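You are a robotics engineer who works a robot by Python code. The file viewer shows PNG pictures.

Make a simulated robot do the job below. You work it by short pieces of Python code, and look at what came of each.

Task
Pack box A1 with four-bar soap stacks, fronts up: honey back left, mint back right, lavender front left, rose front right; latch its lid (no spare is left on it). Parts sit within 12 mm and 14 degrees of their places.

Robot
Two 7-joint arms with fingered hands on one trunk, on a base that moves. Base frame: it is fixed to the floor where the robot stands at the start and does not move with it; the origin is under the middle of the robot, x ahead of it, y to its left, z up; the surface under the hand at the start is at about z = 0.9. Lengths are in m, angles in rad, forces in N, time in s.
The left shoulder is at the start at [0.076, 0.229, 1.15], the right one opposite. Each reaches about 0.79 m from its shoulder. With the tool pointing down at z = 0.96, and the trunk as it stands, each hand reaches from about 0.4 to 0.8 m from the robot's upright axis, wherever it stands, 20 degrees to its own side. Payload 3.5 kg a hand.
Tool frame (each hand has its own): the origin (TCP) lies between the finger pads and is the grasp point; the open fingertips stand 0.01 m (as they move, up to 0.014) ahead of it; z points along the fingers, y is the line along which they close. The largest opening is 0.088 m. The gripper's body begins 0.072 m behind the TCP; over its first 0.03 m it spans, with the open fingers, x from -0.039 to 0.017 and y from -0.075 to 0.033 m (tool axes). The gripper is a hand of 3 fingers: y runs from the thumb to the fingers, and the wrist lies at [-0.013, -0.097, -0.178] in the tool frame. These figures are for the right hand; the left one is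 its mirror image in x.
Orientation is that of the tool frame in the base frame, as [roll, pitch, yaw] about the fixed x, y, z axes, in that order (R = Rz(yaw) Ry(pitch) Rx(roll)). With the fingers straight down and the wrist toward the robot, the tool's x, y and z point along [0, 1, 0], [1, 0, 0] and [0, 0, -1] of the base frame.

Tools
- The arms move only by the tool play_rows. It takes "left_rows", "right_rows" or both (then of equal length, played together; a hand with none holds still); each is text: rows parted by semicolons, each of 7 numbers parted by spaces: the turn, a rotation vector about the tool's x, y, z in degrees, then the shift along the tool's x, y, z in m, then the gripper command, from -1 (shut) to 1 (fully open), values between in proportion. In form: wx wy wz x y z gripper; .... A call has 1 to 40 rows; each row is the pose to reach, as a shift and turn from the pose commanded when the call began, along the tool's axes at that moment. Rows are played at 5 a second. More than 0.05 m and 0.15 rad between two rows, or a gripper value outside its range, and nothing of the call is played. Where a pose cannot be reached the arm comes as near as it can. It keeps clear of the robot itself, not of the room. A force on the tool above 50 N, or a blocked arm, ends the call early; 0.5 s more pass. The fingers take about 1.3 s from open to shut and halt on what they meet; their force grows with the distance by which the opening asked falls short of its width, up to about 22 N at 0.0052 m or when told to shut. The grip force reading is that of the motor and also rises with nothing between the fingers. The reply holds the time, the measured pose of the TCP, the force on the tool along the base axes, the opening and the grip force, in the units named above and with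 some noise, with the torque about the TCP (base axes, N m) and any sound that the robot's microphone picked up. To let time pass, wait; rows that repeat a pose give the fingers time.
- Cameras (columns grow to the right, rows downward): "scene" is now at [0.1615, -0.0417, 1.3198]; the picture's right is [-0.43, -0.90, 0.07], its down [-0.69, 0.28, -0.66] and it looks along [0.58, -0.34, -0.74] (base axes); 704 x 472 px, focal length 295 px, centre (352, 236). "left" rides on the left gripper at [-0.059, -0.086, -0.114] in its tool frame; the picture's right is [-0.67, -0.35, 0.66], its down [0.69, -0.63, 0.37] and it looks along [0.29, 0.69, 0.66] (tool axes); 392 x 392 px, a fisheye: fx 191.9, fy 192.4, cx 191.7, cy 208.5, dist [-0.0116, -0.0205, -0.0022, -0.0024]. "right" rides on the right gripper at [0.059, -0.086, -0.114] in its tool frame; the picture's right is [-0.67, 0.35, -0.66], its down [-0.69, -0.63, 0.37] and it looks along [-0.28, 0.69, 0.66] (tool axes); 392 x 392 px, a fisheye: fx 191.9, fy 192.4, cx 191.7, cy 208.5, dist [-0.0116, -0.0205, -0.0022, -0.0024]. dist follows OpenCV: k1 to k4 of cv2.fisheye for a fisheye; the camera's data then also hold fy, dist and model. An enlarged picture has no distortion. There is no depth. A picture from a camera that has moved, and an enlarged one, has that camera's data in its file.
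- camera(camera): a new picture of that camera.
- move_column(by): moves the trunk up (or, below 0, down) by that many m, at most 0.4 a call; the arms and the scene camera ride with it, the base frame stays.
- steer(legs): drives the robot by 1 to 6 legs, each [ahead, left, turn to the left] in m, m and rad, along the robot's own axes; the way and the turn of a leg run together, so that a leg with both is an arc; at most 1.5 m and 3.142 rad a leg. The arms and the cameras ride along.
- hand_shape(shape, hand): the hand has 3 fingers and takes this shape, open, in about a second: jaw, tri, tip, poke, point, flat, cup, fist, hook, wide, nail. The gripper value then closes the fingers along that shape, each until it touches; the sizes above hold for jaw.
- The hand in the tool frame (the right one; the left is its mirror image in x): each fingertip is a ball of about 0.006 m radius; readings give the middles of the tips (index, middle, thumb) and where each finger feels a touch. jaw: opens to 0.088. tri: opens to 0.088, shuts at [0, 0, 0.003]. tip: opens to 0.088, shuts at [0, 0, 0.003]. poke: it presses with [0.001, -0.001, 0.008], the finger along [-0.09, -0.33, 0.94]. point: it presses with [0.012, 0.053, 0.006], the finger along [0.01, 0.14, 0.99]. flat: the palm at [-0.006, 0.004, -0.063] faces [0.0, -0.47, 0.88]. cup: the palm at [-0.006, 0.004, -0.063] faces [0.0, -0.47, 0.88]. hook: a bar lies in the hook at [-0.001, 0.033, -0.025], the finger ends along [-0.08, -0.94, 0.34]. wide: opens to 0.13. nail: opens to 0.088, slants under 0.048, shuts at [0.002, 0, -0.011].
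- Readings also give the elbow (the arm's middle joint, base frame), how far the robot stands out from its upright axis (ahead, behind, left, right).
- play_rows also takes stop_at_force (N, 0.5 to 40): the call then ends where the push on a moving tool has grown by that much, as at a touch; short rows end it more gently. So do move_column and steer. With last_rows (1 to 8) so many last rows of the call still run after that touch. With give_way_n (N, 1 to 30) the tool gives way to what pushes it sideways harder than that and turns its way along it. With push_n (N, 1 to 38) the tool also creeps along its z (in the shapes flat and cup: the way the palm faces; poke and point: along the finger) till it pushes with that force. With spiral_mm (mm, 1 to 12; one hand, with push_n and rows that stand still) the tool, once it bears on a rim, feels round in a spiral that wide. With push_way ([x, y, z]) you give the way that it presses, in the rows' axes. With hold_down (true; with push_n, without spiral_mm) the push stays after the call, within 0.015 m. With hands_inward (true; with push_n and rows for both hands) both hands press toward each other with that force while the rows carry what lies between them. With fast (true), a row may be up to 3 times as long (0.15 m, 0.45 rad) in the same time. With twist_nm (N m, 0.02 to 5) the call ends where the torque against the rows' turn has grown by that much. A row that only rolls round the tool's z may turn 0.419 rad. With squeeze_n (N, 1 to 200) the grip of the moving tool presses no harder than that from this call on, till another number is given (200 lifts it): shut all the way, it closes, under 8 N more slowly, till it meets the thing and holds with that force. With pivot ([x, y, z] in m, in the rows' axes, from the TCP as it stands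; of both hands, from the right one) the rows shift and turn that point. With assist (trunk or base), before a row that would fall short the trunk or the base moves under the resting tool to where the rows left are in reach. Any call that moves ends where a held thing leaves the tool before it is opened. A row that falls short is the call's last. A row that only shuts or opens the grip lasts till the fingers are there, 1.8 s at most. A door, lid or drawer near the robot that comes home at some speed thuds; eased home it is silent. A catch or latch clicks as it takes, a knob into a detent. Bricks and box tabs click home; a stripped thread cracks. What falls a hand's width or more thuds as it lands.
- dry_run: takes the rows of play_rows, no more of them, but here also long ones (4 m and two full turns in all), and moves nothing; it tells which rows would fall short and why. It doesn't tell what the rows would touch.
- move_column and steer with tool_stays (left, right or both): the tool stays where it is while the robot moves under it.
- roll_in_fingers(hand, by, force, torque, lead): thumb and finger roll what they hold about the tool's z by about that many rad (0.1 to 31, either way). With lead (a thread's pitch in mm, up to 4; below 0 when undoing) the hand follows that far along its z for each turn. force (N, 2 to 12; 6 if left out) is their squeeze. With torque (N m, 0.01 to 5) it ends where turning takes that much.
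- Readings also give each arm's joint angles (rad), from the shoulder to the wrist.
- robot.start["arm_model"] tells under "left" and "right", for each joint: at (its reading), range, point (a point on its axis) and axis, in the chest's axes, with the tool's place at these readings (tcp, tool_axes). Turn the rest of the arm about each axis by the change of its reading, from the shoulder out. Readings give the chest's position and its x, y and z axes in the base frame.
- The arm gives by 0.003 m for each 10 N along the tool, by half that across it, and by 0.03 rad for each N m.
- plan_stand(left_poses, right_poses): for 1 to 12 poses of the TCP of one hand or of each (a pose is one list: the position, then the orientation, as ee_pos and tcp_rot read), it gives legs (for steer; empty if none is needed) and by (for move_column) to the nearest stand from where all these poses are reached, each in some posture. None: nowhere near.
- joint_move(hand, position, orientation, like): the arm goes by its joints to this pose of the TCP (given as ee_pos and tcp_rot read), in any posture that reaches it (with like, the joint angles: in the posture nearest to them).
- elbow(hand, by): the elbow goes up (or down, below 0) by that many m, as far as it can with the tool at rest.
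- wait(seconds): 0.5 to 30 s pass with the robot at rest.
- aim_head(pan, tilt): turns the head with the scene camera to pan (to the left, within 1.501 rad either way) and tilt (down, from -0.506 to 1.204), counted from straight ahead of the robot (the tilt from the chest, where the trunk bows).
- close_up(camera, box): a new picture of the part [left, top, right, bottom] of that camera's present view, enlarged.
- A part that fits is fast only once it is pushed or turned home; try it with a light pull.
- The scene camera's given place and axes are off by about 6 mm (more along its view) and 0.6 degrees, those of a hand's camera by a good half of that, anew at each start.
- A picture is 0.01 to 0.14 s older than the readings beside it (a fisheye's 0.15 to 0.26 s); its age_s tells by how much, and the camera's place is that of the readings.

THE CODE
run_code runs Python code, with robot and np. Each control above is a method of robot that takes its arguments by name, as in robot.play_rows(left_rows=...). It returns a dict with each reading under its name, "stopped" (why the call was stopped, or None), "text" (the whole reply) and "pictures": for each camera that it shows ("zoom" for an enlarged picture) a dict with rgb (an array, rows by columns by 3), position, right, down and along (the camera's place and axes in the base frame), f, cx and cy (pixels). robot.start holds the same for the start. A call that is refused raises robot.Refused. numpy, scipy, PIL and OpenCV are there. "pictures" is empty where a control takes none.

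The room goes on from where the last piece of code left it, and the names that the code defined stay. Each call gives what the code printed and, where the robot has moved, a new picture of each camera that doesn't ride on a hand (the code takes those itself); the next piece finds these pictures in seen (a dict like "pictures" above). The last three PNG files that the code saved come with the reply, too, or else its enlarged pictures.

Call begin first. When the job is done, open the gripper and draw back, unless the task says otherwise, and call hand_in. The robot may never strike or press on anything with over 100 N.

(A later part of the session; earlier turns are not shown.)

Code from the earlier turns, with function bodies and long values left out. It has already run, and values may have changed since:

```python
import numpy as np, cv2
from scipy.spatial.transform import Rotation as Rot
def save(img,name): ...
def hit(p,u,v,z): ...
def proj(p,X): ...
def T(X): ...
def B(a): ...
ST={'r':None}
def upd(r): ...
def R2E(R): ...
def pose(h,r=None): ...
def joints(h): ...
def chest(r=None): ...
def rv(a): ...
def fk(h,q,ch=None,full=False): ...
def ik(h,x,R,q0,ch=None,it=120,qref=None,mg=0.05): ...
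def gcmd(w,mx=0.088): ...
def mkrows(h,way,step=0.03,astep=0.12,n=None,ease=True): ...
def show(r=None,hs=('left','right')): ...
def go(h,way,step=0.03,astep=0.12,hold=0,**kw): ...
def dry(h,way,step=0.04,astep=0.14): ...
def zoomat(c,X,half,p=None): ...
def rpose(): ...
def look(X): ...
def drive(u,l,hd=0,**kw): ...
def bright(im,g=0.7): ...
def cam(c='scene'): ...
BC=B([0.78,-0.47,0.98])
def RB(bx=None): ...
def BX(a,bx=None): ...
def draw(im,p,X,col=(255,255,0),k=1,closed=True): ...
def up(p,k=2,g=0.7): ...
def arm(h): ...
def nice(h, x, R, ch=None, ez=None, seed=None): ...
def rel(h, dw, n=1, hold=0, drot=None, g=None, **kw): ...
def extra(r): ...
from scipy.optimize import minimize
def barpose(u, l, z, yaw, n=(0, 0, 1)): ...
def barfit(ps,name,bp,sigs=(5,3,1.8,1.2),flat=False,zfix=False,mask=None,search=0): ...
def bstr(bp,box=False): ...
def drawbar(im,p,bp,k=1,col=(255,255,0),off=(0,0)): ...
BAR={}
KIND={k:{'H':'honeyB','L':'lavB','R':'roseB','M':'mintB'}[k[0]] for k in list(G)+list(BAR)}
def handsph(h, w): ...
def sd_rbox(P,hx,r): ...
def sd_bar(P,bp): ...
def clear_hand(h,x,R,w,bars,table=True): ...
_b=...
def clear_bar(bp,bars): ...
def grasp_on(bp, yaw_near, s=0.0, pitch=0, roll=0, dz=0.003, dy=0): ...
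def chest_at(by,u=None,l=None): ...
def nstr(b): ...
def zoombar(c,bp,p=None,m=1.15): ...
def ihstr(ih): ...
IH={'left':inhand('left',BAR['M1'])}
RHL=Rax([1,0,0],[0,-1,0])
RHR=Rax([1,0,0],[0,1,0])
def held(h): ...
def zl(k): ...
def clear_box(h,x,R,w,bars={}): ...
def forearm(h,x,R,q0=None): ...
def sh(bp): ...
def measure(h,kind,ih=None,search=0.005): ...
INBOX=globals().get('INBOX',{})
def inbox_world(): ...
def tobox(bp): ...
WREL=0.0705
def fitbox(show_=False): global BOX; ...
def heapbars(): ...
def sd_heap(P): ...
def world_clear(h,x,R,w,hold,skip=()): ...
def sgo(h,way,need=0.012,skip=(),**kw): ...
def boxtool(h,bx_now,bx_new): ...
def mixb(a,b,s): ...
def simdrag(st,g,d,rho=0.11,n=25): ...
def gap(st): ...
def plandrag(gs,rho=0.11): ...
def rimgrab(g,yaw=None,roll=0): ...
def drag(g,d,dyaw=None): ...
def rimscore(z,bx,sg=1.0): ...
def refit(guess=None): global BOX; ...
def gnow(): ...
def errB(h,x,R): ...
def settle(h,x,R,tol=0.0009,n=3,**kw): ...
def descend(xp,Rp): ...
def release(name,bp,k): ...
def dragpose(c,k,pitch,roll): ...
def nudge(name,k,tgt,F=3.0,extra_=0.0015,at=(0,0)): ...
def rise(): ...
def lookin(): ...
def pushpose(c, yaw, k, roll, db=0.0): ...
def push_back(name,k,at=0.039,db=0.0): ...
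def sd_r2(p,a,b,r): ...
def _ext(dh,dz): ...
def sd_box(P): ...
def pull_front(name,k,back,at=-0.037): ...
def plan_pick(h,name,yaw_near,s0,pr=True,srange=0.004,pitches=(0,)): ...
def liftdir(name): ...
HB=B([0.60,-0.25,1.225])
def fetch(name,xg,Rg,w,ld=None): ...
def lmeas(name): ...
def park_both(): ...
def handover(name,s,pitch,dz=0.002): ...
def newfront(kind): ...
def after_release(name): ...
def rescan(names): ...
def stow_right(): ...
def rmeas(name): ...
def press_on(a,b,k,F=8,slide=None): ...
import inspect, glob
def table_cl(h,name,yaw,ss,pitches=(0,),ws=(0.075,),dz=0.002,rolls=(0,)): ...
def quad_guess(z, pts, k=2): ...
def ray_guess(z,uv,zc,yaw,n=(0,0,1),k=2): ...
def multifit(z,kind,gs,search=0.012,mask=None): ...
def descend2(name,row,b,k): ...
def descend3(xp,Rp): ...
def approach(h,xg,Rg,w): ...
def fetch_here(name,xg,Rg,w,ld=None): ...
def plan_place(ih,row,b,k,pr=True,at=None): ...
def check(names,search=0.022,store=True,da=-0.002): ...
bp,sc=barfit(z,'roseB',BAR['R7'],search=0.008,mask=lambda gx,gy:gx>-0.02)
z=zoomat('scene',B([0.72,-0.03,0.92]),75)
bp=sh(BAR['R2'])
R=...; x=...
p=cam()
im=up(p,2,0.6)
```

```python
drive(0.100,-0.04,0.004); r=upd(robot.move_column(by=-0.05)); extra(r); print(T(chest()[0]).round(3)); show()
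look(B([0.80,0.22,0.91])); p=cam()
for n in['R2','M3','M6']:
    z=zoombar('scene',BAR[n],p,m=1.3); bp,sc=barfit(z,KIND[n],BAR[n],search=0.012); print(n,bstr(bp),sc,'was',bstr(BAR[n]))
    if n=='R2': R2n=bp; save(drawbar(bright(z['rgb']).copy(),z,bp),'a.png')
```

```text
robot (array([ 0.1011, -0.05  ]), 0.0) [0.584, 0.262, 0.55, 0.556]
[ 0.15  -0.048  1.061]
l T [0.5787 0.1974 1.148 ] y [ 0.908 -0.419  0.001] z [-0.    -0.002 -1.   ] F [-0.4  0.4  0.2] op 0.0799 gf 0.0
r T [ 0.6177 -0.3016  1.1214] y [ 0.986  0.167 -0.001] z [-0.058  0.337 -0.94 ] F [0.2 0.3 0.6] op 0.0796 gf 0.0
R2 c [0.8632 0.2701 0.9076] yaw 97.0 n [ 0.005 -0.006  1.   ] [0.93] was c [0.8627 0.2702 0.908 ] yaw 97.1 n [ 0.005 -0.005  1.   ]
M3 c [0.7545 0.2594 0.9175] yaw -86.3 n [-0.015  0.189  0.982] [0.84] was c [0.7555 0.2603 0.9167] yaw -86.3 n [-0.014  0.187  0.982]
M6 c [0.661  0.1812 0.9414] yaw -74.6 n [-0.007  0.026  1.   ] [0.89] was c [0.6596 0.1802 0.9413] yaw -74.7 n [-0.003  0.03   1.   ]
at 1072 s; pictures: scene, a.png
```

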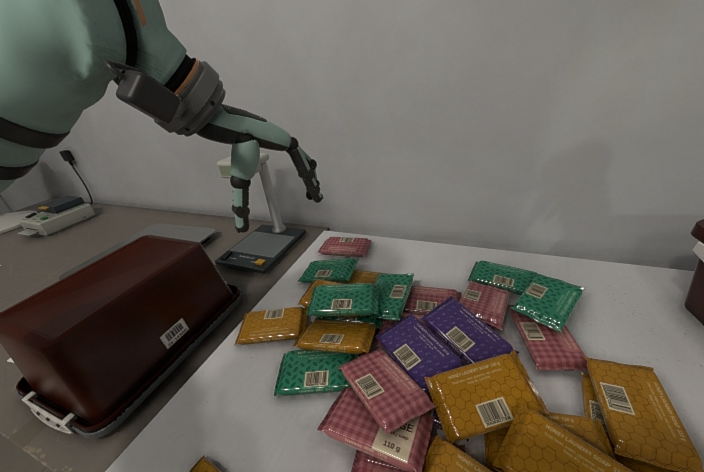

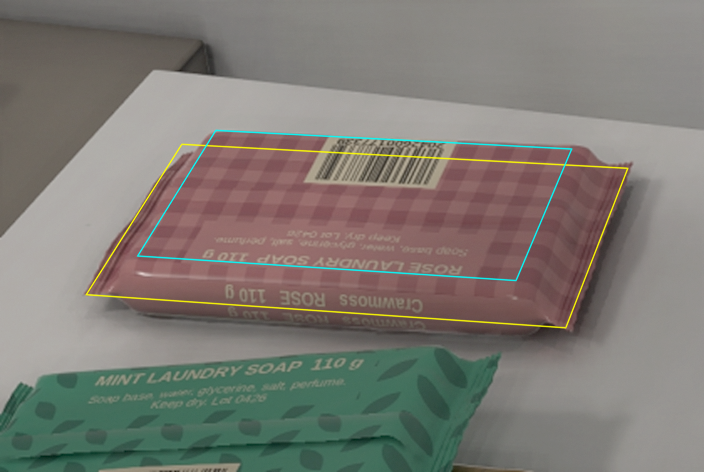

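```python
BAR['R2']=barpose(0.863,0.2701,0.908,97.0); bp=sh(BAR['R2'])
xg,Rg=grasp_on(bp,7,-0.0165,0,dz=0.0027); w=0.078
oth={k:sh(b) for k,b in heapbars().items() if k!='R2'}
print(clear_hand('left',xg,Rg,w,oth)[:3],world_clear('left',xg,Rg,w,False,skip=('heap','table')))
def armclear(h,q):
    P=fk(h,q,full=True)[2]; S=np.vstack([P[1]+(P[3]-P[1])*np.linspace(0,1,8)[:,None],P[3]+(P[5]-P[3])*np.linspace(0,1,8)[:,None]]); t=T(S)
    return round(float(sd_rbox(t-np.array([0.55,0.56,0.97]),(0.2,0.17,0.08),0.01).min()-0.06),3),round(float(sd_heap(S).min()-0.06),3),T(P[3]).round(2)
q=joints('left'); x,R=pose('left'); xa=xg+[0,0,0.10]
for s in np.linspace(0,1,5):
    q,e=ik('left',x+(xa-x)*s,R@rv(Rot.from_matrix(R.T@Rg).as_rotvec()*s),q); print(round(e,4),armclear('left',q))
q,e=ik('left',xg,Rg,q); print(round(e,4),armclear('left',q),q.round(2))
print(dry('left',[(xa+[0,0,0.02],Rg,None),(xg,Rg,None)])[:200])
```

```text
[(0.2, 'table', 'ftip'), (19.2, 'M3', 'thumb'), (101.8, 'M8', 'cam')] (0.019650933215666473, 'wall', 'middle')
0.0001 (0.049, 0.113, array([0.35, 0.44, 1.17]))
0.0 (0.031, 0.112, array([0.37, 0.43, 1.15]))
0.0 (0.017, 0.107, array([0.41, 0.41, 1.13]))
0.0001 (0.01, 0.083, array([0.45, 0.37, 1.12]))
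0.0001 (0.05, 0.074, array([0.49, 0.3 , 1.11]))
0.0002 (0.007, 0.028, array([0.48, 0.33, 1.06])) [ 1.58  0.89 -0.97  0.81  1.51 -1.29  0.76]
every row is in reach
left fingertips at the last pose, as now bent (base frame): [[0.951, -0.088, 0.911], [0.954, -0.074, 0.911], [0.861, -0.057, 0.912]]
at 1072 s; pictures: scene
```

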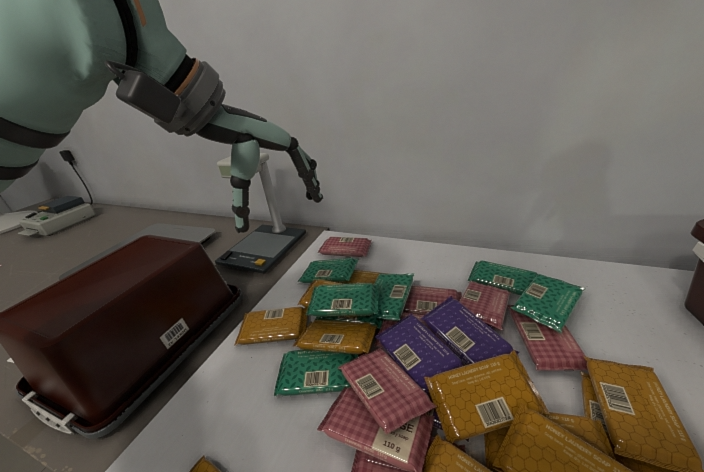

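```python
p=cam(); print('A2 top edge',T(hit(p,195,243,1.04)).round(3),T(hit(p,3,316,1.04)).round(3),' rim',T(hit(p,238,290,0.91)).round(3),T(hit(p,85,432,0.91)).round(3))
r=upd(robot.elbow(hand='left',by=0.05)); extra(r); print(armclear('left',joints('left')))
x,R=pose('left'); xa=xg+[0,0,0.11]
sgo('left',(np.r_[(x+(xa-x)*0.55)[:2],1.13],Rg,gcmd(w)),need=0.015); print(armclear('left',joints('left')))
sgo('left',(xa,Rg,None),need=0.012,hold=1); print(armclear('left',joints('left')))
q,e=ik('left',xg,Rg,joints('left')); print(e,armclear('left',q))
```

```text
A2 top edge [0.627 0.436 1.04 ] [0.415 0.555 1.04 ]  rim [0.66  0.419 0.91 ] [0.377 0.425 0.91 ]
(0.091, 0.121, array([0.31, 0.44, 1.21]))
(0.095, 0.119, array([0.39, 0.38, 1.23]))
(0.079, 0.106, array([0.48, 0.31, 1.16]))
0.0002572591051278676 (0.034, 0.059, array([0.48, 0.32, 1.11]))
at 1078 s; pictures: scene
```

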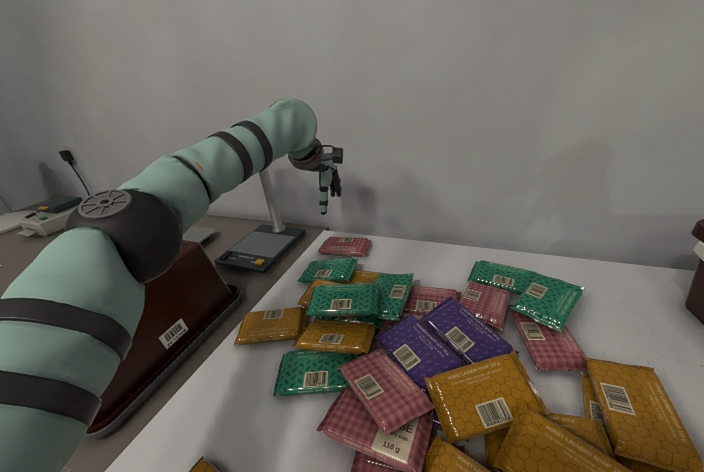

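```python
go('left',(xg+[0,0,0.05],Rg,None),step=0.015)
ok=fetch_here('R2',xg,Rg,w,ld=np.array([0,0,1.])); print(ok,armclear('left',joints('left'))); show()
```

```text
err (tool) [ 1.1 -0.3  2.3]
err (tool) [ 0.3  0.1 -0.4]
left tips [[-4.7, 36.5, 3.3], [10.5, 37.5, 3.3], [0.1, -39.1, 3.3]] touch [[-4.5, 34.4, 4.6], [10.2, 34.5, 2.9], [0.1, -35.3, 2.5]] op 0.0641 gf 18.5
geom c(mm) [-16.9  -1.1   4.2] X [1.    0.003 0.002] Z [ 0.002 -0.002 -1.   ]
F [-0.1, 0.3, -1.7]
left holds c(mm) [-17.2  -0.5   4.8] X [ 0.998  0.002 -0.062] Z [-0.062 -0.011 -0.998] [0.92]
left tips [[-4.7, 36.5, 3.3], [10.5, 37.5, 3.3], [0.1, -39.1, 3.3]] touch [[-5.3, 33.6, 4.2], [9.8, 33.8, 2.2], [-0.6, -35.1, 2.9]] op 0.0656 gf 18.1
True (0.056, 0.093, array([0.48, 0.32, 1.14]))
l T [0.8614 0.288  0.9762] y [ 0.992  0.125 -0.002] z [-0.002  0.002 -1.   ] F [ 0.1 -0.7 -1.2] op 0.0656 gf 17.6
r T [ 0.6185 -0.3002  1.1208] y [ 0.986  0.168 -0.002] z [-0.06   0.339 -0.939] F [-0.   0.6 -0.4] op 0.0796 gf 0.1
at 1091 s; pictures: scene, 1729_zoom.png
```

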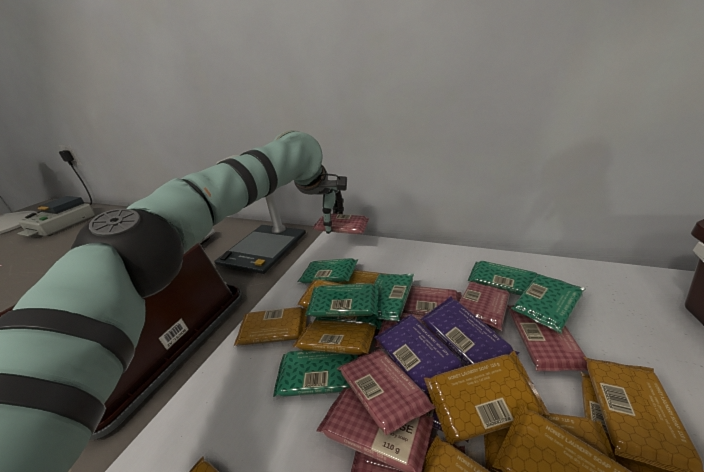

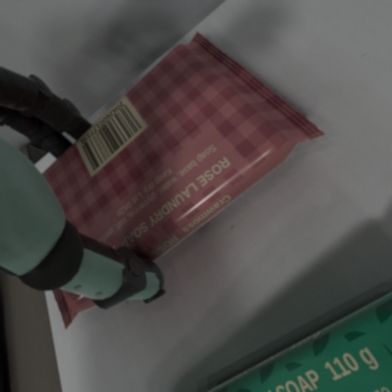

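```python
x,R=pose('left'); xl=HB+B([0,0.197,-0.05])-RHL@IH['left'][0]
way=[(x+B([-0.03,0,0.07]),None,None),(xl,RHL,None)]; print(len(mkrows('left',way,0.02,0.08)))
sgo('left',way,need=0.008,step=0.02,astep=0.08,hold=1); arm('left'); lmeas('R2'); assert held('left')
r=upd(robot.move_column(by=0.05)); extra(r); drive(0.1005,-0.250,0.003); print(T(chest()[0]).round(3)); lmeas('R2'); show()
```

```text
26
Traceback (most recent call last):
  File "code145", line 3, in <module>
    sgo('left',way,need=0.008,step=0.02,astep=0.08,hold=1); arm('left'); lmeas('R2'); assert held('left')
    ~~~^^^^^^^^^^^^^^^^^^^^^^^^^^^^^^^^^^^^^^^^^^^^^^^^^^^
AssertionError: ('too near', (0.0012647850898170714, 'heap', 'ttip'))
at 1091 s; pictures: none, as the robot has not moved
```

```python
way=[(x+B([0,0,0.03]),None,None),(x+B([-0.03,0,0.08]),None,None),(xl,RHL,None)]; print(len(mkrows('left',way,0.02,0.08)))
sgo('left',way,need=0.008,step=0.02,astep=0.08,hold=1); arm('left'); lmeas('R2'); assert held('left')
r=upd(robot.move_column(by=0.05)); extra(r); drive(0.1005,-0.250,0.003); print(T(chest()[0]).round(3)); lmeas('R2'); show()
```

```text
27
Traceback (most recent call last):
  File "code146", line 2, in <module>
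    sgo('left',way,need=0.008,step=0.02,astep=0.08,hold=1); arm('left'); lmeas('R2'); assert held('left')
    ~~~^^^^^^^^^^^^^^^^^^^^^^^^^^^^^^^^^^^^^^^^^^^^^^^^^^^
AssertionError: ('too near', (0.001533496307725252, 'heap', 'ttip'))
at 1091 s; pictures: none, as the robot has not moved
```

```python
rel('left',[0,0,0.04],n=4); x,R=pose('left')
way=[(x+B([-0.03,0,0.04]),None,None),(xl,RHL,None)]
sgo('left',way,need=0.008,step=0.02,astep=0.08,hold=1); arm('left'); lmeas('R2'); assert held('left')
r=upd(robot.move_column(by=0.05)); extra(r); drive(0.1005,-0.250,0.003); print(T(chest()[0]).round(3)); lmeas('R2'); show()
```

```text
the left forearm leant on something, up to 8 N
left q [ 1.5   1.22 -0.83  2.25  0.74 -0.59  2.87] elbow [0.42  0.405 1.085] wrist [0.497 0.135 1.149]
left holds c(mm) [-16.5  -0.6   5.7] X [ 0.996 -0.002 -0.086] Z [-0.086 -0.004 -0.996] [0.92]
STOPPED: the arm was blocked (left forearm on something outside, left, 1.03 m up); the commanded pose is now the measur
the left forearm leant on something, up to 40 N | hardest press of base, trunk or arm so far: 31 N | stops so far: 1
hardest press of base, trunk or arm so far: 31 N | stops so far: 1
robot (array([ 0.1021, -0.2543]), 0.0030000000000000027) [0.584, 0.262, 0.516, 0.566]
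[ 0.149 -0.254  1.064]
left holds c(mm) [-16.7  -1.    6.1] X [ 0.995  0.015 -0.097] Z [-0.096 -0.002 -0.995] [0.92]
l T [ 0.5984 -0.2503  1.1615] y [1.    0.002 0.007] z [ 0.002 -1.     0.002] F [-0.3 -0.2 -1.8] op 0.0657 gf 18.1
r T [ 0.6194 -0.5059  1.1234] y [ 0.986  0.17  -0.001] z [-0.059  0.339 -0.939] F [ 0.4 -0.4  0.3] op 0.0796 gf 0.1
at 1100 s; hardest press of base, trunk or arm so far: 31 N; pictures: scene, 1738_zoom.png, 1744_zoom.png
```

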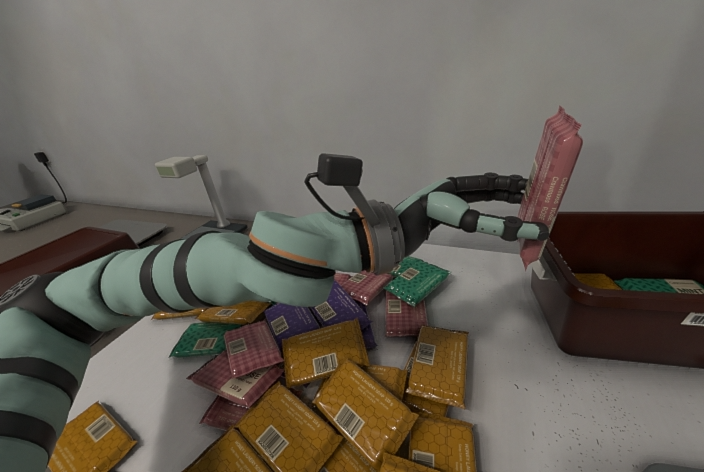

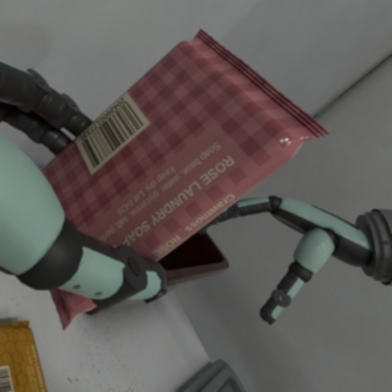

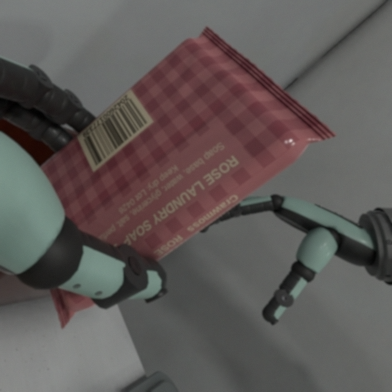

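```python
arm('left'); print(armclear('left',joints('left')))
r=upd(robot.move_column(by=0.052)); extra(r); print(T(chest()[0]).round(3)); arm('left'); lmeas('R2')
look(B([0.55,0.48,0.95])); p=cam(); im=up(p,2,0.6)
for X in([0.627,0.436,1.04],[0.415,0.555,1.04],[0.66,0.419,0.91],[0.377,0.425,0.91]):
    uv=proj(p,B(X))*2; cv2.drawMarker(im,(int(uv[0]),int(uv[1])),(255,255,0),cv2.MARKER_CROSS,14,1)
save(im,'a.png')
```

```text
left q [ 1.48  1.21 -0.82  2.24  0.75 -0.59  2.84] elbow [0.421 0.196 1.083] wrist [ 0.499 -0.07   1.151]
(0.136, 0.055, array([0.42, 0.2 , 1.08]))
hardest press of base, trunk or arm so far: 31 N | stops so far: 1
[ 0.128 -0.256  1.122]
left q [ 1.16  0.9  -0.5   2.14  1.07 -0.79  2.37] elbow [0.418 0.16  1.057] wrist [ 0.501 -0.072  1.203]
left holds c(mm) [-16.8  -1.1   6. ] X [ 0.995  0.004 -0.1  ] Z [-0.1    0.    -0.995] [0.92]
at 1103 s; hardest press of base, trunk or arm so far: 31 N; pictures: scene, a.png
```

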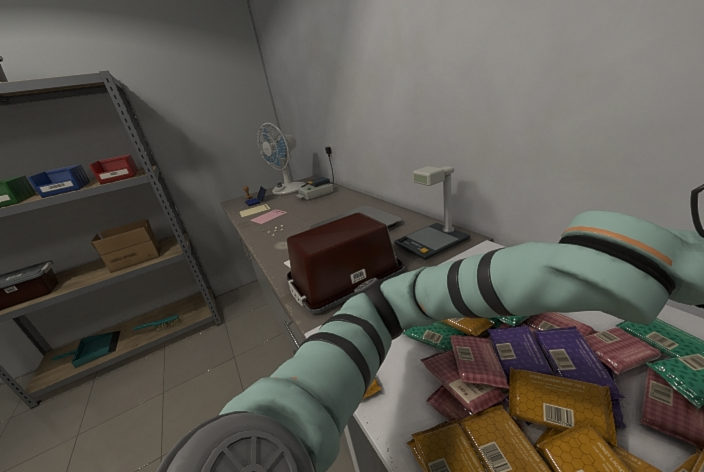

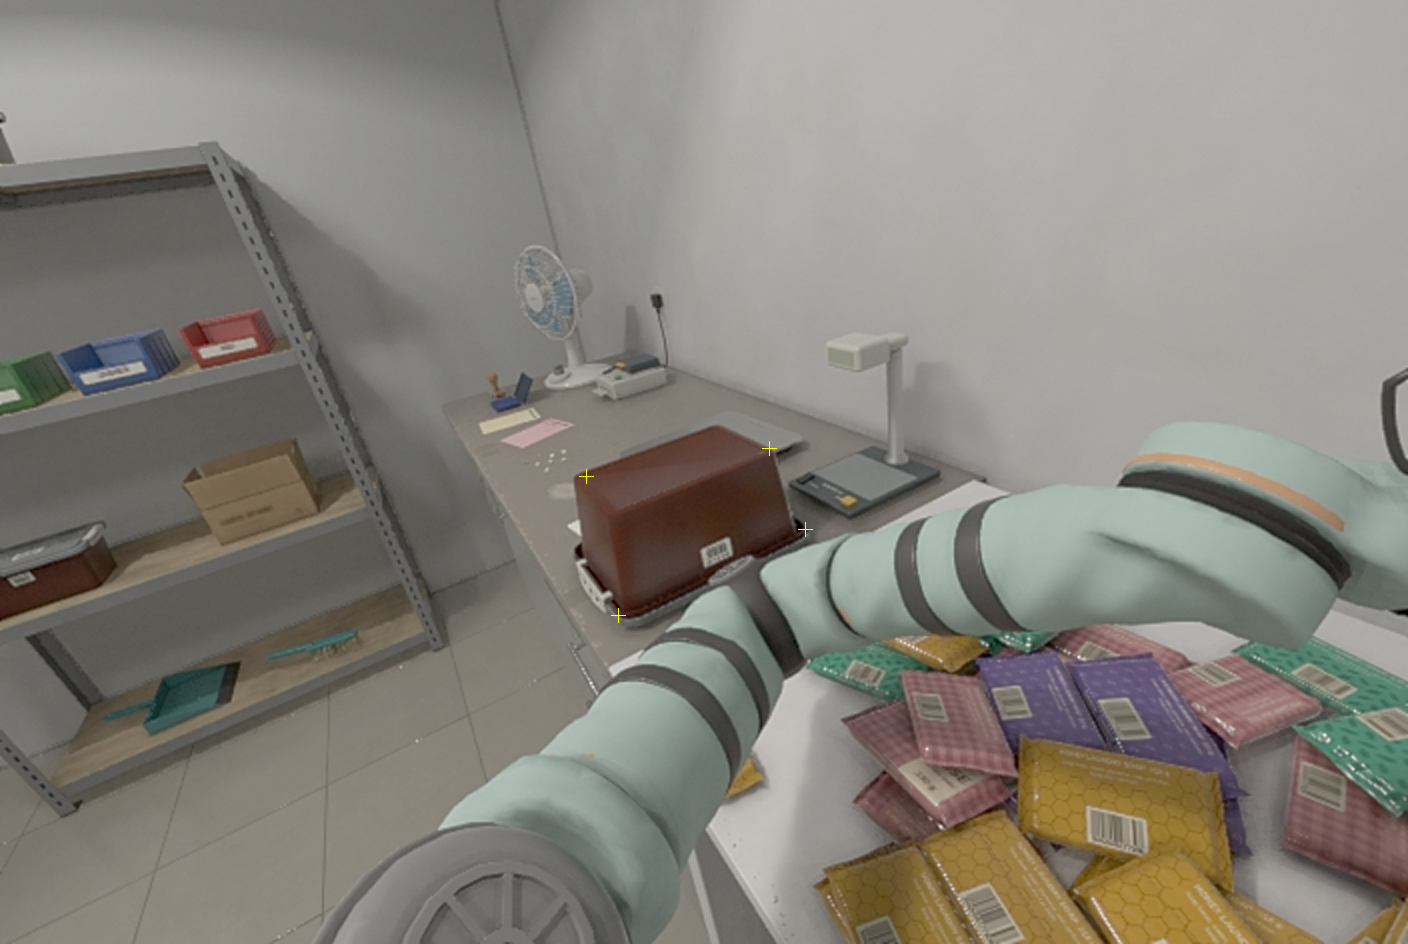

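```python
r=upd(robot.elbow(hand='left',by=0.04)); extra(r); arm('left')
lmeas('R2'); s=-0.0145; pitch=9
sgo('right',(HB+B([0,-0.16,-s]),RHR@rv([0,np.radians(pitch),0]),gcmd(0.081)),need=0.012,hold=0)
xl=HB-RHL@IH['left'][0]; sgo('left',(xl,RHL,None),need=0.008,step=0.01,hold=2); arm('left'); lmeas('R2')
handover('R2',s,pitch,dz=0.0015); rmeas('R2'); park_both(); rmeas('R2'); arm('left')
look(B([0.55,0.48,0.95])); z=zoomat('scene',B([0.53,0.48,0.96]),110); im=up(z,2,0.6)
for X in([0.627,0.436,1.04],[0.415,0.555,1.04],[0.66,0.419,0.91],[0.377,0.425,0.91]):
    uv=proj(z,B(X))*2; cv2.drawMarker(im,(int(uv[0]),int(uv[1])),(255,255,0),cv2.MARKER_CROSS,14,1)
save(im,'a.png')
look(BC); im=fitbox(); save(im,'box.png')
```

```text
hardest press of base, trunk or arm so far: 31 N | stops so far: 1
left q [ 1.27  1.04 -0.66  2.15  0.94 -0.64  2.53] elbow [0.409 0.181 1.096] wrist [ 0.499 -0.07   1.204]
left holds c(mm) [-16.9  -1.    5.9] X [ 0.995  0.001 -0.1  ] Z [-0.101  0.003 -0.995] [0.92]
hardest press of base, trunk or arm so far: 31 N | stops so far: 1
hardest press of base, trunk or arm so far: 31 N | stops so far: 1
left q [ 1.24  1.05 -0.65  2.15  0.94 -0.61  2.51] elbow [0.406 0.184 1.093] wrist [ 0.502 -0.064  1.197]
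left holds c(mm) [-16.9  -1.    6. ] X [ 0.995  0.001 -0.101] Z [-0.101  0.002 -0.995] [0.92]
finger gap 7.3
hardest press of base, trunk or arm so far: 31 N | stops so far: 1
hardest press of base, trunk or arm so far: 31 N | stops so far: 1
hardest press of base, trunk or arm so far: 31 N | stops so far: 1
hardest press of base, trunk or arm so far: 31 N | stops so far: 1
hardest press of base, trunk or arm so far: 31 N | stops so far: 1
hardest press of base, trunk or arm so far: 31 N | stops so far: 1
err [0.8 1.  0.1]
hardest press of base, trunk or arm so far: 31 N | stops so far: 1
right tips [[4.3, 36.5, 3.0], [-8.3, 37.2, 2.3], [-0.8, -39.2, 2.9]] touch [[5.5, 32.4, 3.4], [-8.9, 33.2, 2.5], [-0.3, -35.5, 1.9]] op 0.063 gf 19.2
hardest press of base, trunk or arm so far: 31 N | stops so far: 1
hardest press of base, trunk or arm so far: 31 N | stops so far: 1
right holds c(mm) [-13.3  -1.7  -2.7] X [-0.989 -0.014 -0.151] Z [ 0.151 -0.007 -0.988] [0.95] tips mid y -1.2
hardest press of base, trunk or arm so far: 31 N | stops so far: 1
hardest press of base, trunk or arm so far: 31 N | stops so far: 1
right holds c(mm) [-13.2  -1.7  -1.8] X [-0.994 -0.016 -0.111] Z [ 0.112 -0.007 -0.994] [0.95] tips mid y -1.2
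left q [ 1.78  1.52 -0.92  1.86  2.31 -1.72  0.95] elbow [0.317 0.233 1.242] wrist [0.493 0.051 1.38 ]
box {'u': 0.7822, 'l': -0.4475, 'yaw': 10.14} moved [-0.3 -0.3  0.1]
at 1130 s; hardest press of base, trunk or arm so far: 31 N; pictures: scene, a.png, box.png
```

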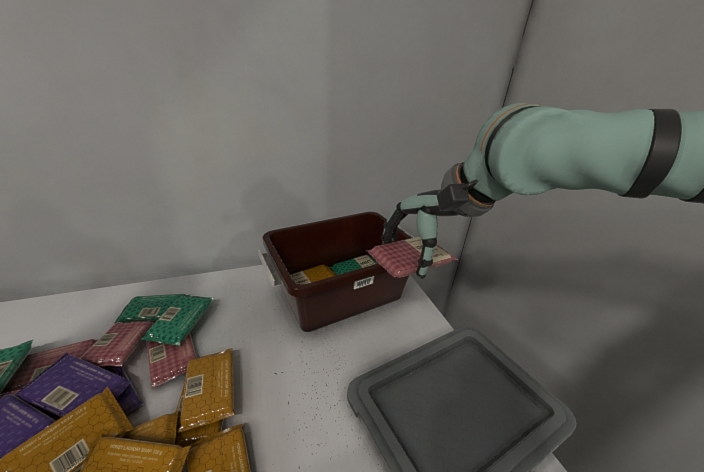

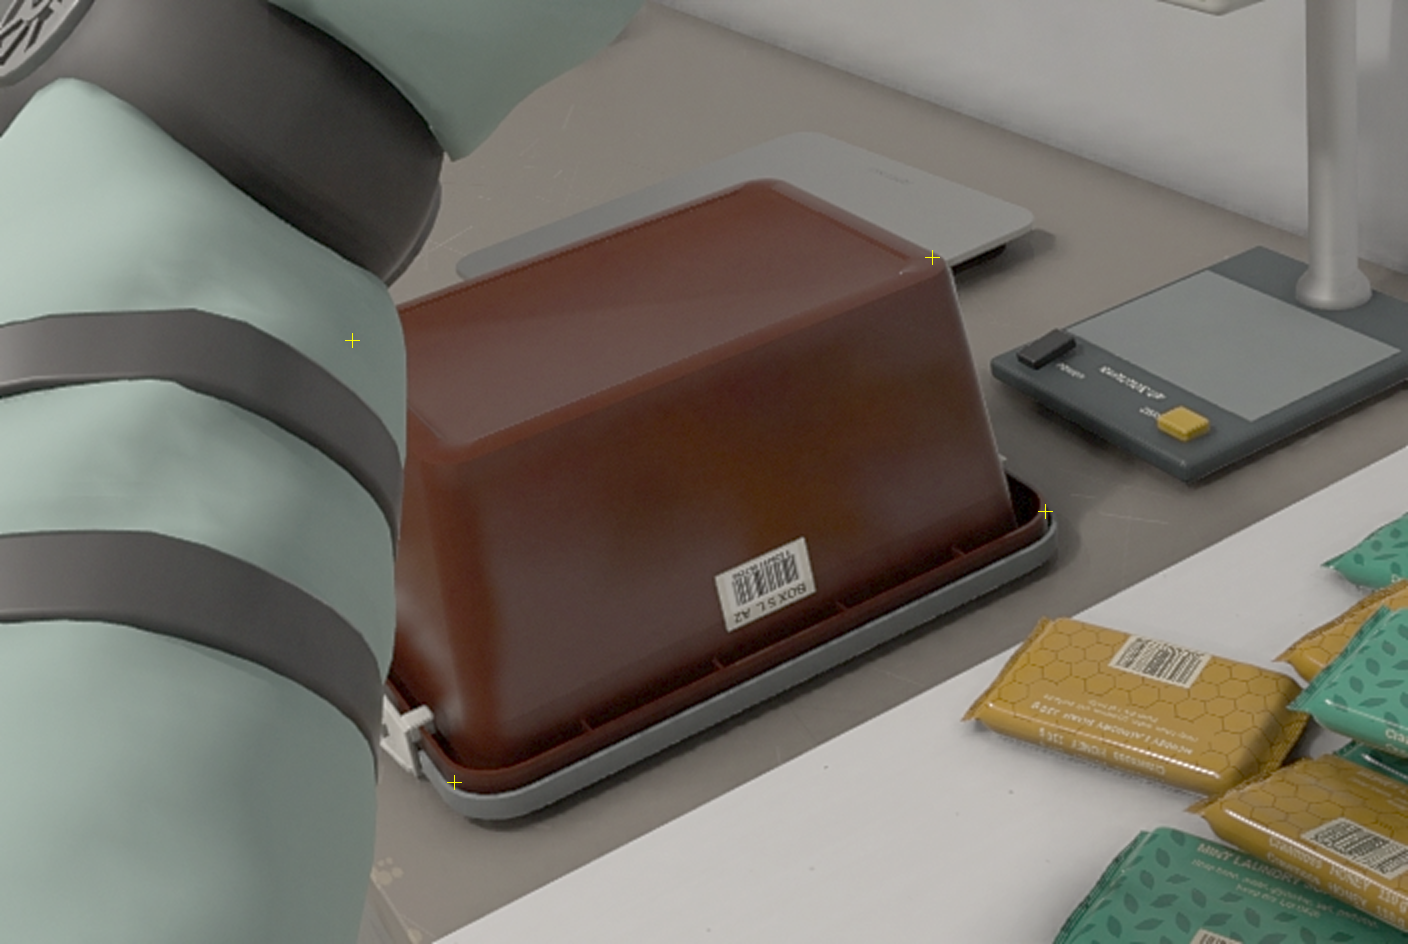

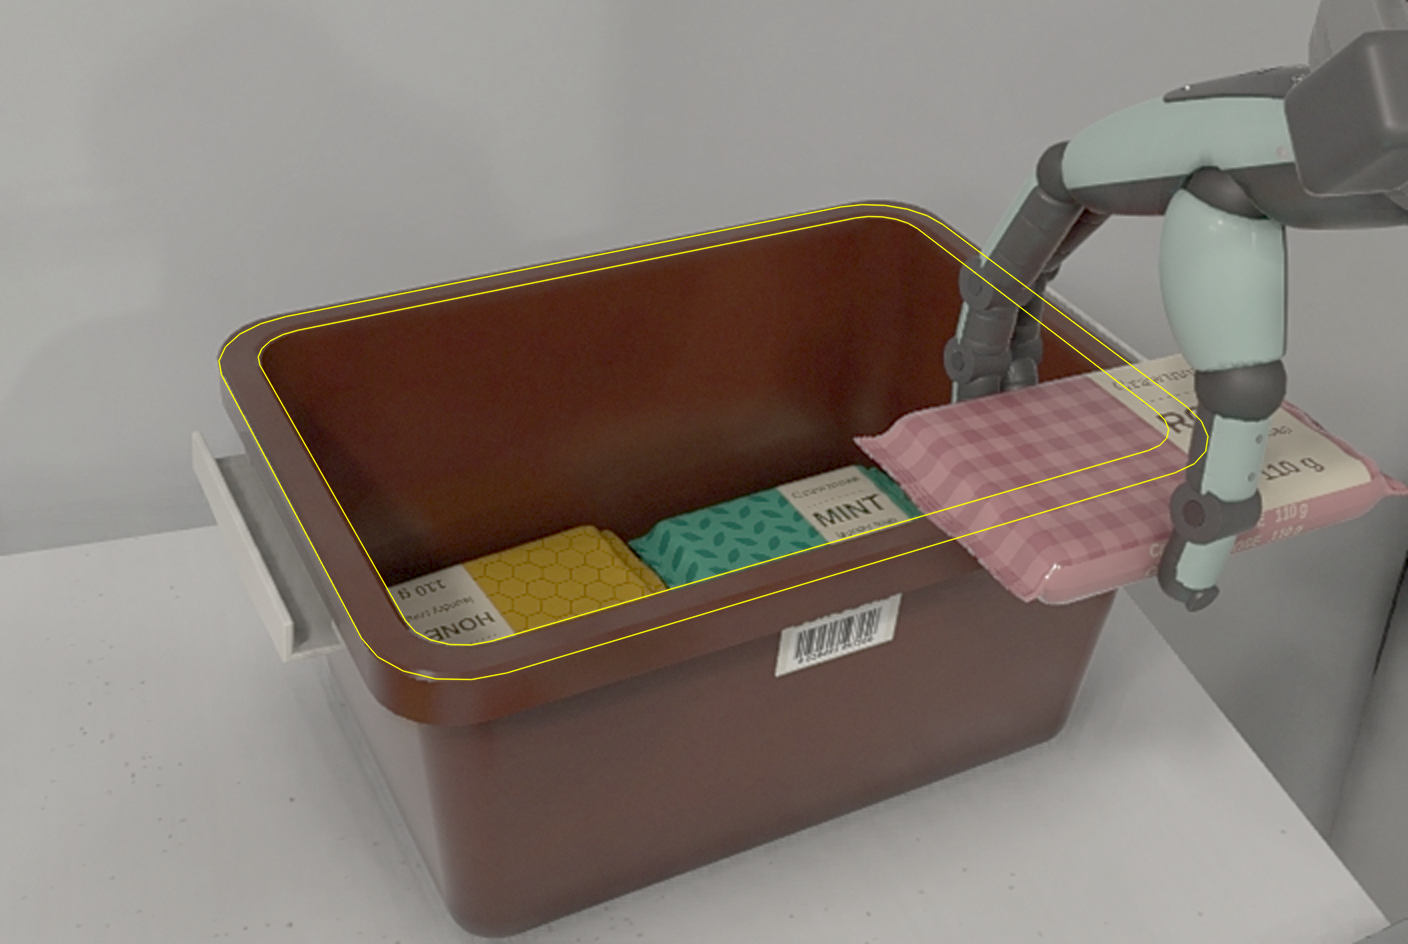

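```python
_last={'h':''}
def extra(r):
    ls=[l for l in r['text'].split('\n') if not l.startswith(('left_','right_','time_s','trunk travel','robot x','stands out','chest','head pan'))]
    if r.get('stopped'): print('STOPPED:',r['stopped'])
    ls=[l for l in ls if l.strip() and (not r.get('stopped') or r['stopped'] not in l)]
    hs=[l for l in ls if l.startswith(('hardest press','stops so far'))]; key='|'.join(hs)
    if key==_last['h']: ls=[l for l in ls if l not in hs]
    _last['h']=key
    if ls: print(' | '.join(ls))
def plan_place(ih,row,b,k,pr=True,at=None):
    yaw=-90 if ih[1][0,0]<0 else 90
    bars=inbox_world(); S,L=handsph('right',WREL)
    at=(0.037 if row=='back' else -0.036) if at is None else at
    q0=np.array([1.7,0.8,-1.3,1.1,1.5,-1.2,1.1]); big=np.isin(L,['flange','cam','wrist','palm'])
    bars={n:q for n,q in bars.items() if q[0][2]>zl(k)-0.02}
    amax=99
    if row=='front':
        bk=[c for c,R in INBOX.values() if abs(c[2]-zl(k))<0.004 and c[0]>0 and c[1]*b>0]
        if bk: amax=bk[0][0]*1000-67-2.0
    def ev(v):
        a,dz,roll,pit=v[0]/1000,v[1]/1000,v[2],v[3]
        Rb=RB()@rv([0,np.radians(roll),0])@rv([np.radians(pit),0,0])@rv([0,0,np.radians(yaw)]); c=BX([a,b,zl(k)+dz])
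        R=Rb@ih[1].T; x=c-R@ih[0]; P=S[:,:3]@R.T+x; Pb=_b@Rb.T+c
        db=sd_box(P)-S[:,3]; db=db-big*0.003
        dd=[db.min()]+[(sd_bar(P,q)-S[:,3]).min()+(0.0008 if row=='back' else -0.0003) for q in bars.values()]
        dd.append(sd_box(Pb).min()-0.0003)
        dd+=[sd_bar(Pb[:-18],q).min()-0.0003 for q in bars.values()]
        return x,R,(c,Rb),np.array(dd)*1000
    def cost(v):
        x,R,bp,dd=ev(v)
        return 3*np.maximum((2.0 if row=='back' else 1.1)-dd,0).sum()+0.35*abs(v[0]-at*1000)+1.2*max(0,v[0]-amax)+0.25*v[1]+0.12*abs(v[2])+0.02*v[2]**2*0.2+0.25*abs(v[3])+3*max(0,-v[2])
    v0s=[[20,5,4,0.],[26,6,1,0.]] if row=='back' else [[-31,24,8,0.],[-33,21,2,0.],[-34,26,5,1.]]
    ss=[minimize(cost,np.array(v0),method='Nelder-Mead',options=dict(initial_simplex=np.vstack([v0,np.array(v0)+np.eye(4)*3]),xatol=0.1,fatol=0.01)) for v0 in v0s]
    s=min(ss,key=lambda s:s.fun); x,R,bp,dd=ev(s.x)
    if pr: print('plan a,dz,roll,pitch',s.x.round(1),'min',dd.min().round(1),clear_box('right',x,R,WREL,bars)[:4],'forearm',forearm('right',x,R,q0))
    return x,R,bp
xp,Rp,bpp=descend2('R2','front',-0.0598,1)
```

```text
right joints allow a turn about the tool's z of: [1.745, -1.047] | hardest press of base, trunk or arm so far: 31 N | stops so far: 1
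right holds c(mm) [-13.4  -1.6  -2.3] X [-0.992 -0.012 -0.128] Z [ 0.128 -0.011 -0.992] [0.96] tips mid y -1.2
plan a,dz,roll,pitch [-34.7  23.5   0.5  -0.1] min 1.1 [(1.1, 'box', 'thumb'), (1.3, 'box', 'ttip'), (1.4, 'M2', 'ftip'), (4.1, 'box', 'flange')] forearm (44.2, 0.0001, array([ 0.416, -0.681,  1.143]))
at 1133 s; hardest press of base, trunk or arm so far: 31 N; pictures: scene, 1801_zoom.png
```

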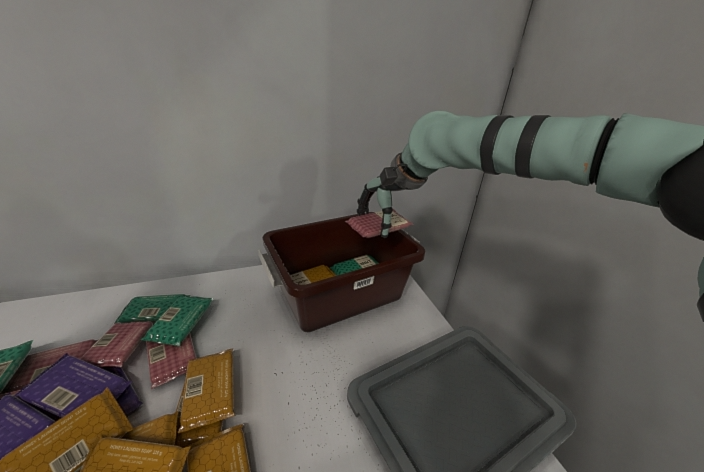

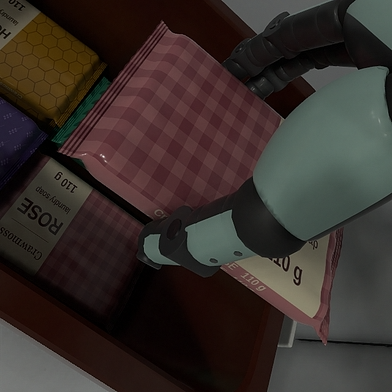

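```python
descend3(xp,Rp)
ih,sc,z,bp=measure('right','roseF'); print(ihstr(ih),sc,bstr(bp,True))
release('R2',bpp,1); ok=after_release('R2'); print(ok)
rise(); lookin(); fitbox(); check(['Ha','M2','L4','R2'])
```

```text
right joints allow a turn about the tool's z of: [1.745, -1.047]
forearm (44.3, 0.0, array([ 0.424, -0.647,  1.234]))
right joints allow a turn about the tool's z of: [1.745, -1.047]
right joints allow a turn about the tool's z of: [1.745, -1.047]
right joints allow a turn about the tool's z of: [1.745, -1.047]
right joints allow a turn about the tool's z of: [1.92, -1.047]
right joints allow a turn about the tool's z of: [1.92, -1.047]
right joints allow a turn about the tool's z of: [1.92, -1.047]
right joints allow a turn about the tool's z of: [1.92, -1.047]
right joints allow a turn about the tool's z of: [1.92, -1.047]
right joints allow a turn about the tool's z of: [1.92, -1.047]
at release [ 0.3  0.3 -0.1] [-0.2  0.   0.1] [ 0.4 -1.  -1. ] forearm (44.3, 0.0001, array([ 0.424, -0.648,  1.233]))
c(mm) [-13.6  -1.5  -2.3] X [-0.992 -0.015 -0.126] Z [ 0.127 -0.014 -0.992] [0.66] c [-0.0336 -0.0598  0.9517] yaw -90.3 n [0.006 0.006 1.   ]
right joints allow a turn about the tool's z of: [1.92, -1.047]
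right tips [[5.3, 38.5, 3.4], [-9.6, 39.0, 3.9], [-0.4, -42.2, 3.7]] touch [None, None, [3.6, -49.1, 2.2]] op 0.0689 gf 0.0
right joints allow a turn about the tool's z of: [1.92, -1.047]
landed [-34.5 -57.5 928.4] yaw -90.5 [0.028 0.027 0.999] [0.34]
False
right joints allow a turn about the tool's z of: [1.745, -1.047]
right joints allow a turn about the tool's z of: [1.396, -0.349]
box {'u': 0.7824, 'l': -0.4472, 'yaw': 10.03} moved [ 0.2  0.3 -0.1]
Ha a,b [40.3 57.5] raw [ 42.2  57.4 928.6] (z 927.5) yaw 94.0 n [0.011 0.007 1.   ] [0.94]
M2 a,b [ 33.9 -60.4] raw [ 35.4 -60.3 930.5] (z 927.5) yaw -89.7 n [-0.012  0.004  1.   ] [0.98]
L4 a,b [-34.6  58.4] raw [-32.5  58.6 927.4] (z 927.5) yaw 90.3 n [-0.006  0.032  0.999] [0.92]
R2 a,b [-36.2 -58.5] raw [-34.3 -58.5 929.7] (z 927.5) yaw -89.8 n [-0.004  0.004  1.   ] [0.95]
at 1152 s; hardest press of base, trunk or arm so far: 31 N; pictures: scene, in.png
```

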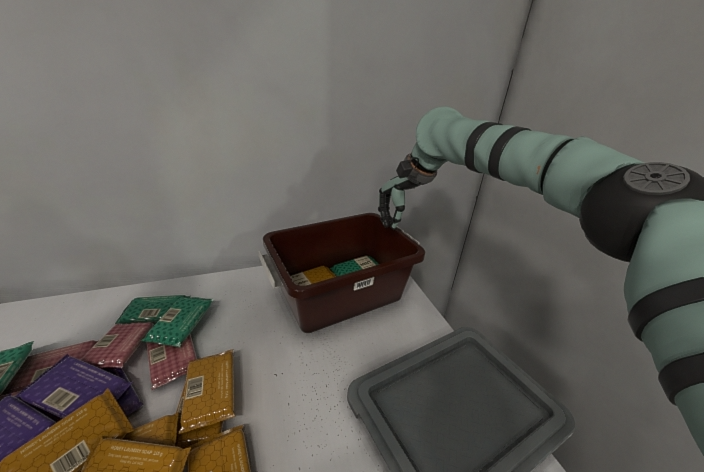

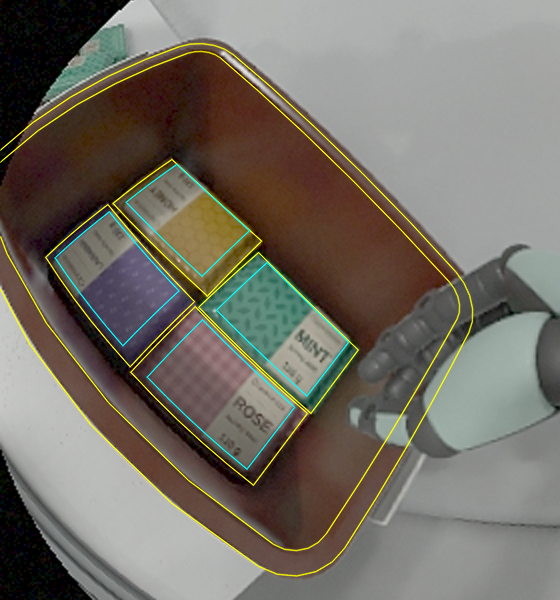

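```python
def extra(r):
    ls=[l for l in r['text'].split('\n') if not l.startswith(('left_','right_','time_s','trunk travel','robot x','stands out','chest','head pan','right joints allow','left joints allow'))]
    if r.get('stopped'): print('STOPPED:',r['stopped'])
    ls=[l for l in ls if l.strip() and (not r.get('stopped') or r['stopped'] not in l)]
    hs=[l for l in ls if l.startswith(('hardest press','stops so far'))]; key='|'.join(hs)
    if key==_last['h']: ls=[l for l in ls if l not in hs]
    _last['h']=key
    if ls: print(' | '.join(ls))
    if any('leant' in l or 'blocked' in l for l in ls) or (r.get('stopped') and 'blocked' in r['stopped']): raise RuntimeError('arm contact')
stow_right(); look(B([0.53,-0.08,0.93])); rescan(['He','Hg','Hh','Hb','Hd'])
for n,yw in(('Hd',-24),('Hb',32)):
    print(n,clear_bar(BAR[n],{k:b for k,b in heapbars().items() if k!=n})[:4])
    x,R=grasp_on(sh(BAR[n]),yw,0.016,0,dz=0.002)
    for by,u in((0,0.102),(0.1,0.102),(0.2,0.102),(0,0.03),(0,-0.03)):
        print('  ',by,u,nstr(nice('left',x,R,ch=chest_at(by,u))))
table_cl('left','Hd',-24,(0.017,0.012),(0,),(0.075,))
z=zoomat('scene',B([0.52,-0.09,0.93]),125); im=up(z,2,0.7)
for n in ['Hd','Hb','He','Hg','Hh']: drawbar(im,z,BAR[n],2)
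save(im,'a.png')
```

```text
He across [-0.1 -0.2 -0.1] along 0.6 turn 0.4 [0.94] 
Hg across [-2.3 -0.7 -0.9] along -4.2 turn 5.4 [0.85] MOVED c [ 0.4162 -0.1869  0.924 ] yaw -178.8 n [-0.246  0.071  0.967]
Hh across [ 0.3 -1.7  0.2] along -1.1 turn 3.9 [0.96] MOVED c [ 0.6075 -0.1881  0.9243] yaw -179.6 n [-0.002  0.014  1.   ]
Hb across [ 0.2 -0.1  0.1] along 1.1 turn 0.3 [0.85] 
Hd across [ 0.1 -0.5 -0.1] along -0.2 turn 0.9 [0.91] 
Hd [(1.2, 'Hb'), (1.4, 'Hg'), (3.7, 'He'), (28.3, 'Hh')]
   0 0.102 None
   0.1 0.102 [ 0.45  0.97 -0.88  2.39  0.36 -1.24  1.38] elbow [0.26 0.21 1.05] mg 0.32
   0.2 0.102 [ 0.37  0.86 -1.07  2.04 -0.   -0.92  1.44] elbow [0.23 0.19 1.13] mg 0.68
   0 0.03 [ 0.93  1.14 -0.85  2.4   0.8  -1.34  1.48] elbow [0.28 0.22 1.04] mg 0.31
   0 -0.03 [ 0.84  0.93 -0.63  2.17  0.88 -1.32  1.16] elbow [0.23 0.19 0.99] mg 0.54
Hb [(1.3, 'He'), (1.4, 'Hd'), (2.7, 'L3'), (2.7, 'R3')]
   0 0.102 None
   0.1 0.102 [ 0.55  0.62 -0.76  2.13  0.6  -2.3   2.26] elbow [0.3  0.13 1.  ] mg 0.56
   0.2 0.102 [ 0.54  0.63 -1.05  1.8   0.39 -1.92  2.37] elbow [0.29 0.13 1.12] mg 0.64
   0 0.03 [ 1.28  0.97 -1.13  2.11  1.3  -2.36  2.7 ] elbow [0.35 0.16 1.07] mg 0.30
   0 -0.03 [ 1.04  0.7  -0.7   1.85  0.91 -2.26  2.19] elbow [0.28 0.12 0.99] mg 0.61
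s 0.017 p 0 r 0 w 0.075 [(5.8, 'He', 'thumb'), (8.3, 'table', 'ttip')] | shut [(6.5, 'He', 'thumb'), (10.0, 'table', 'ttip')]
s 0.012 p 0 r 0 w 0.075 [(0.9, 'He', 'thumb'), (8.4, 'table', 'ttip')] | shut [(1.7, 'He', 'thumb'), (10.0, 'table', 'ttip')]
at 1156 s; hardest press of base, trunk or arm so far: 31 N; pictures: scene, scan.png, a.png
```

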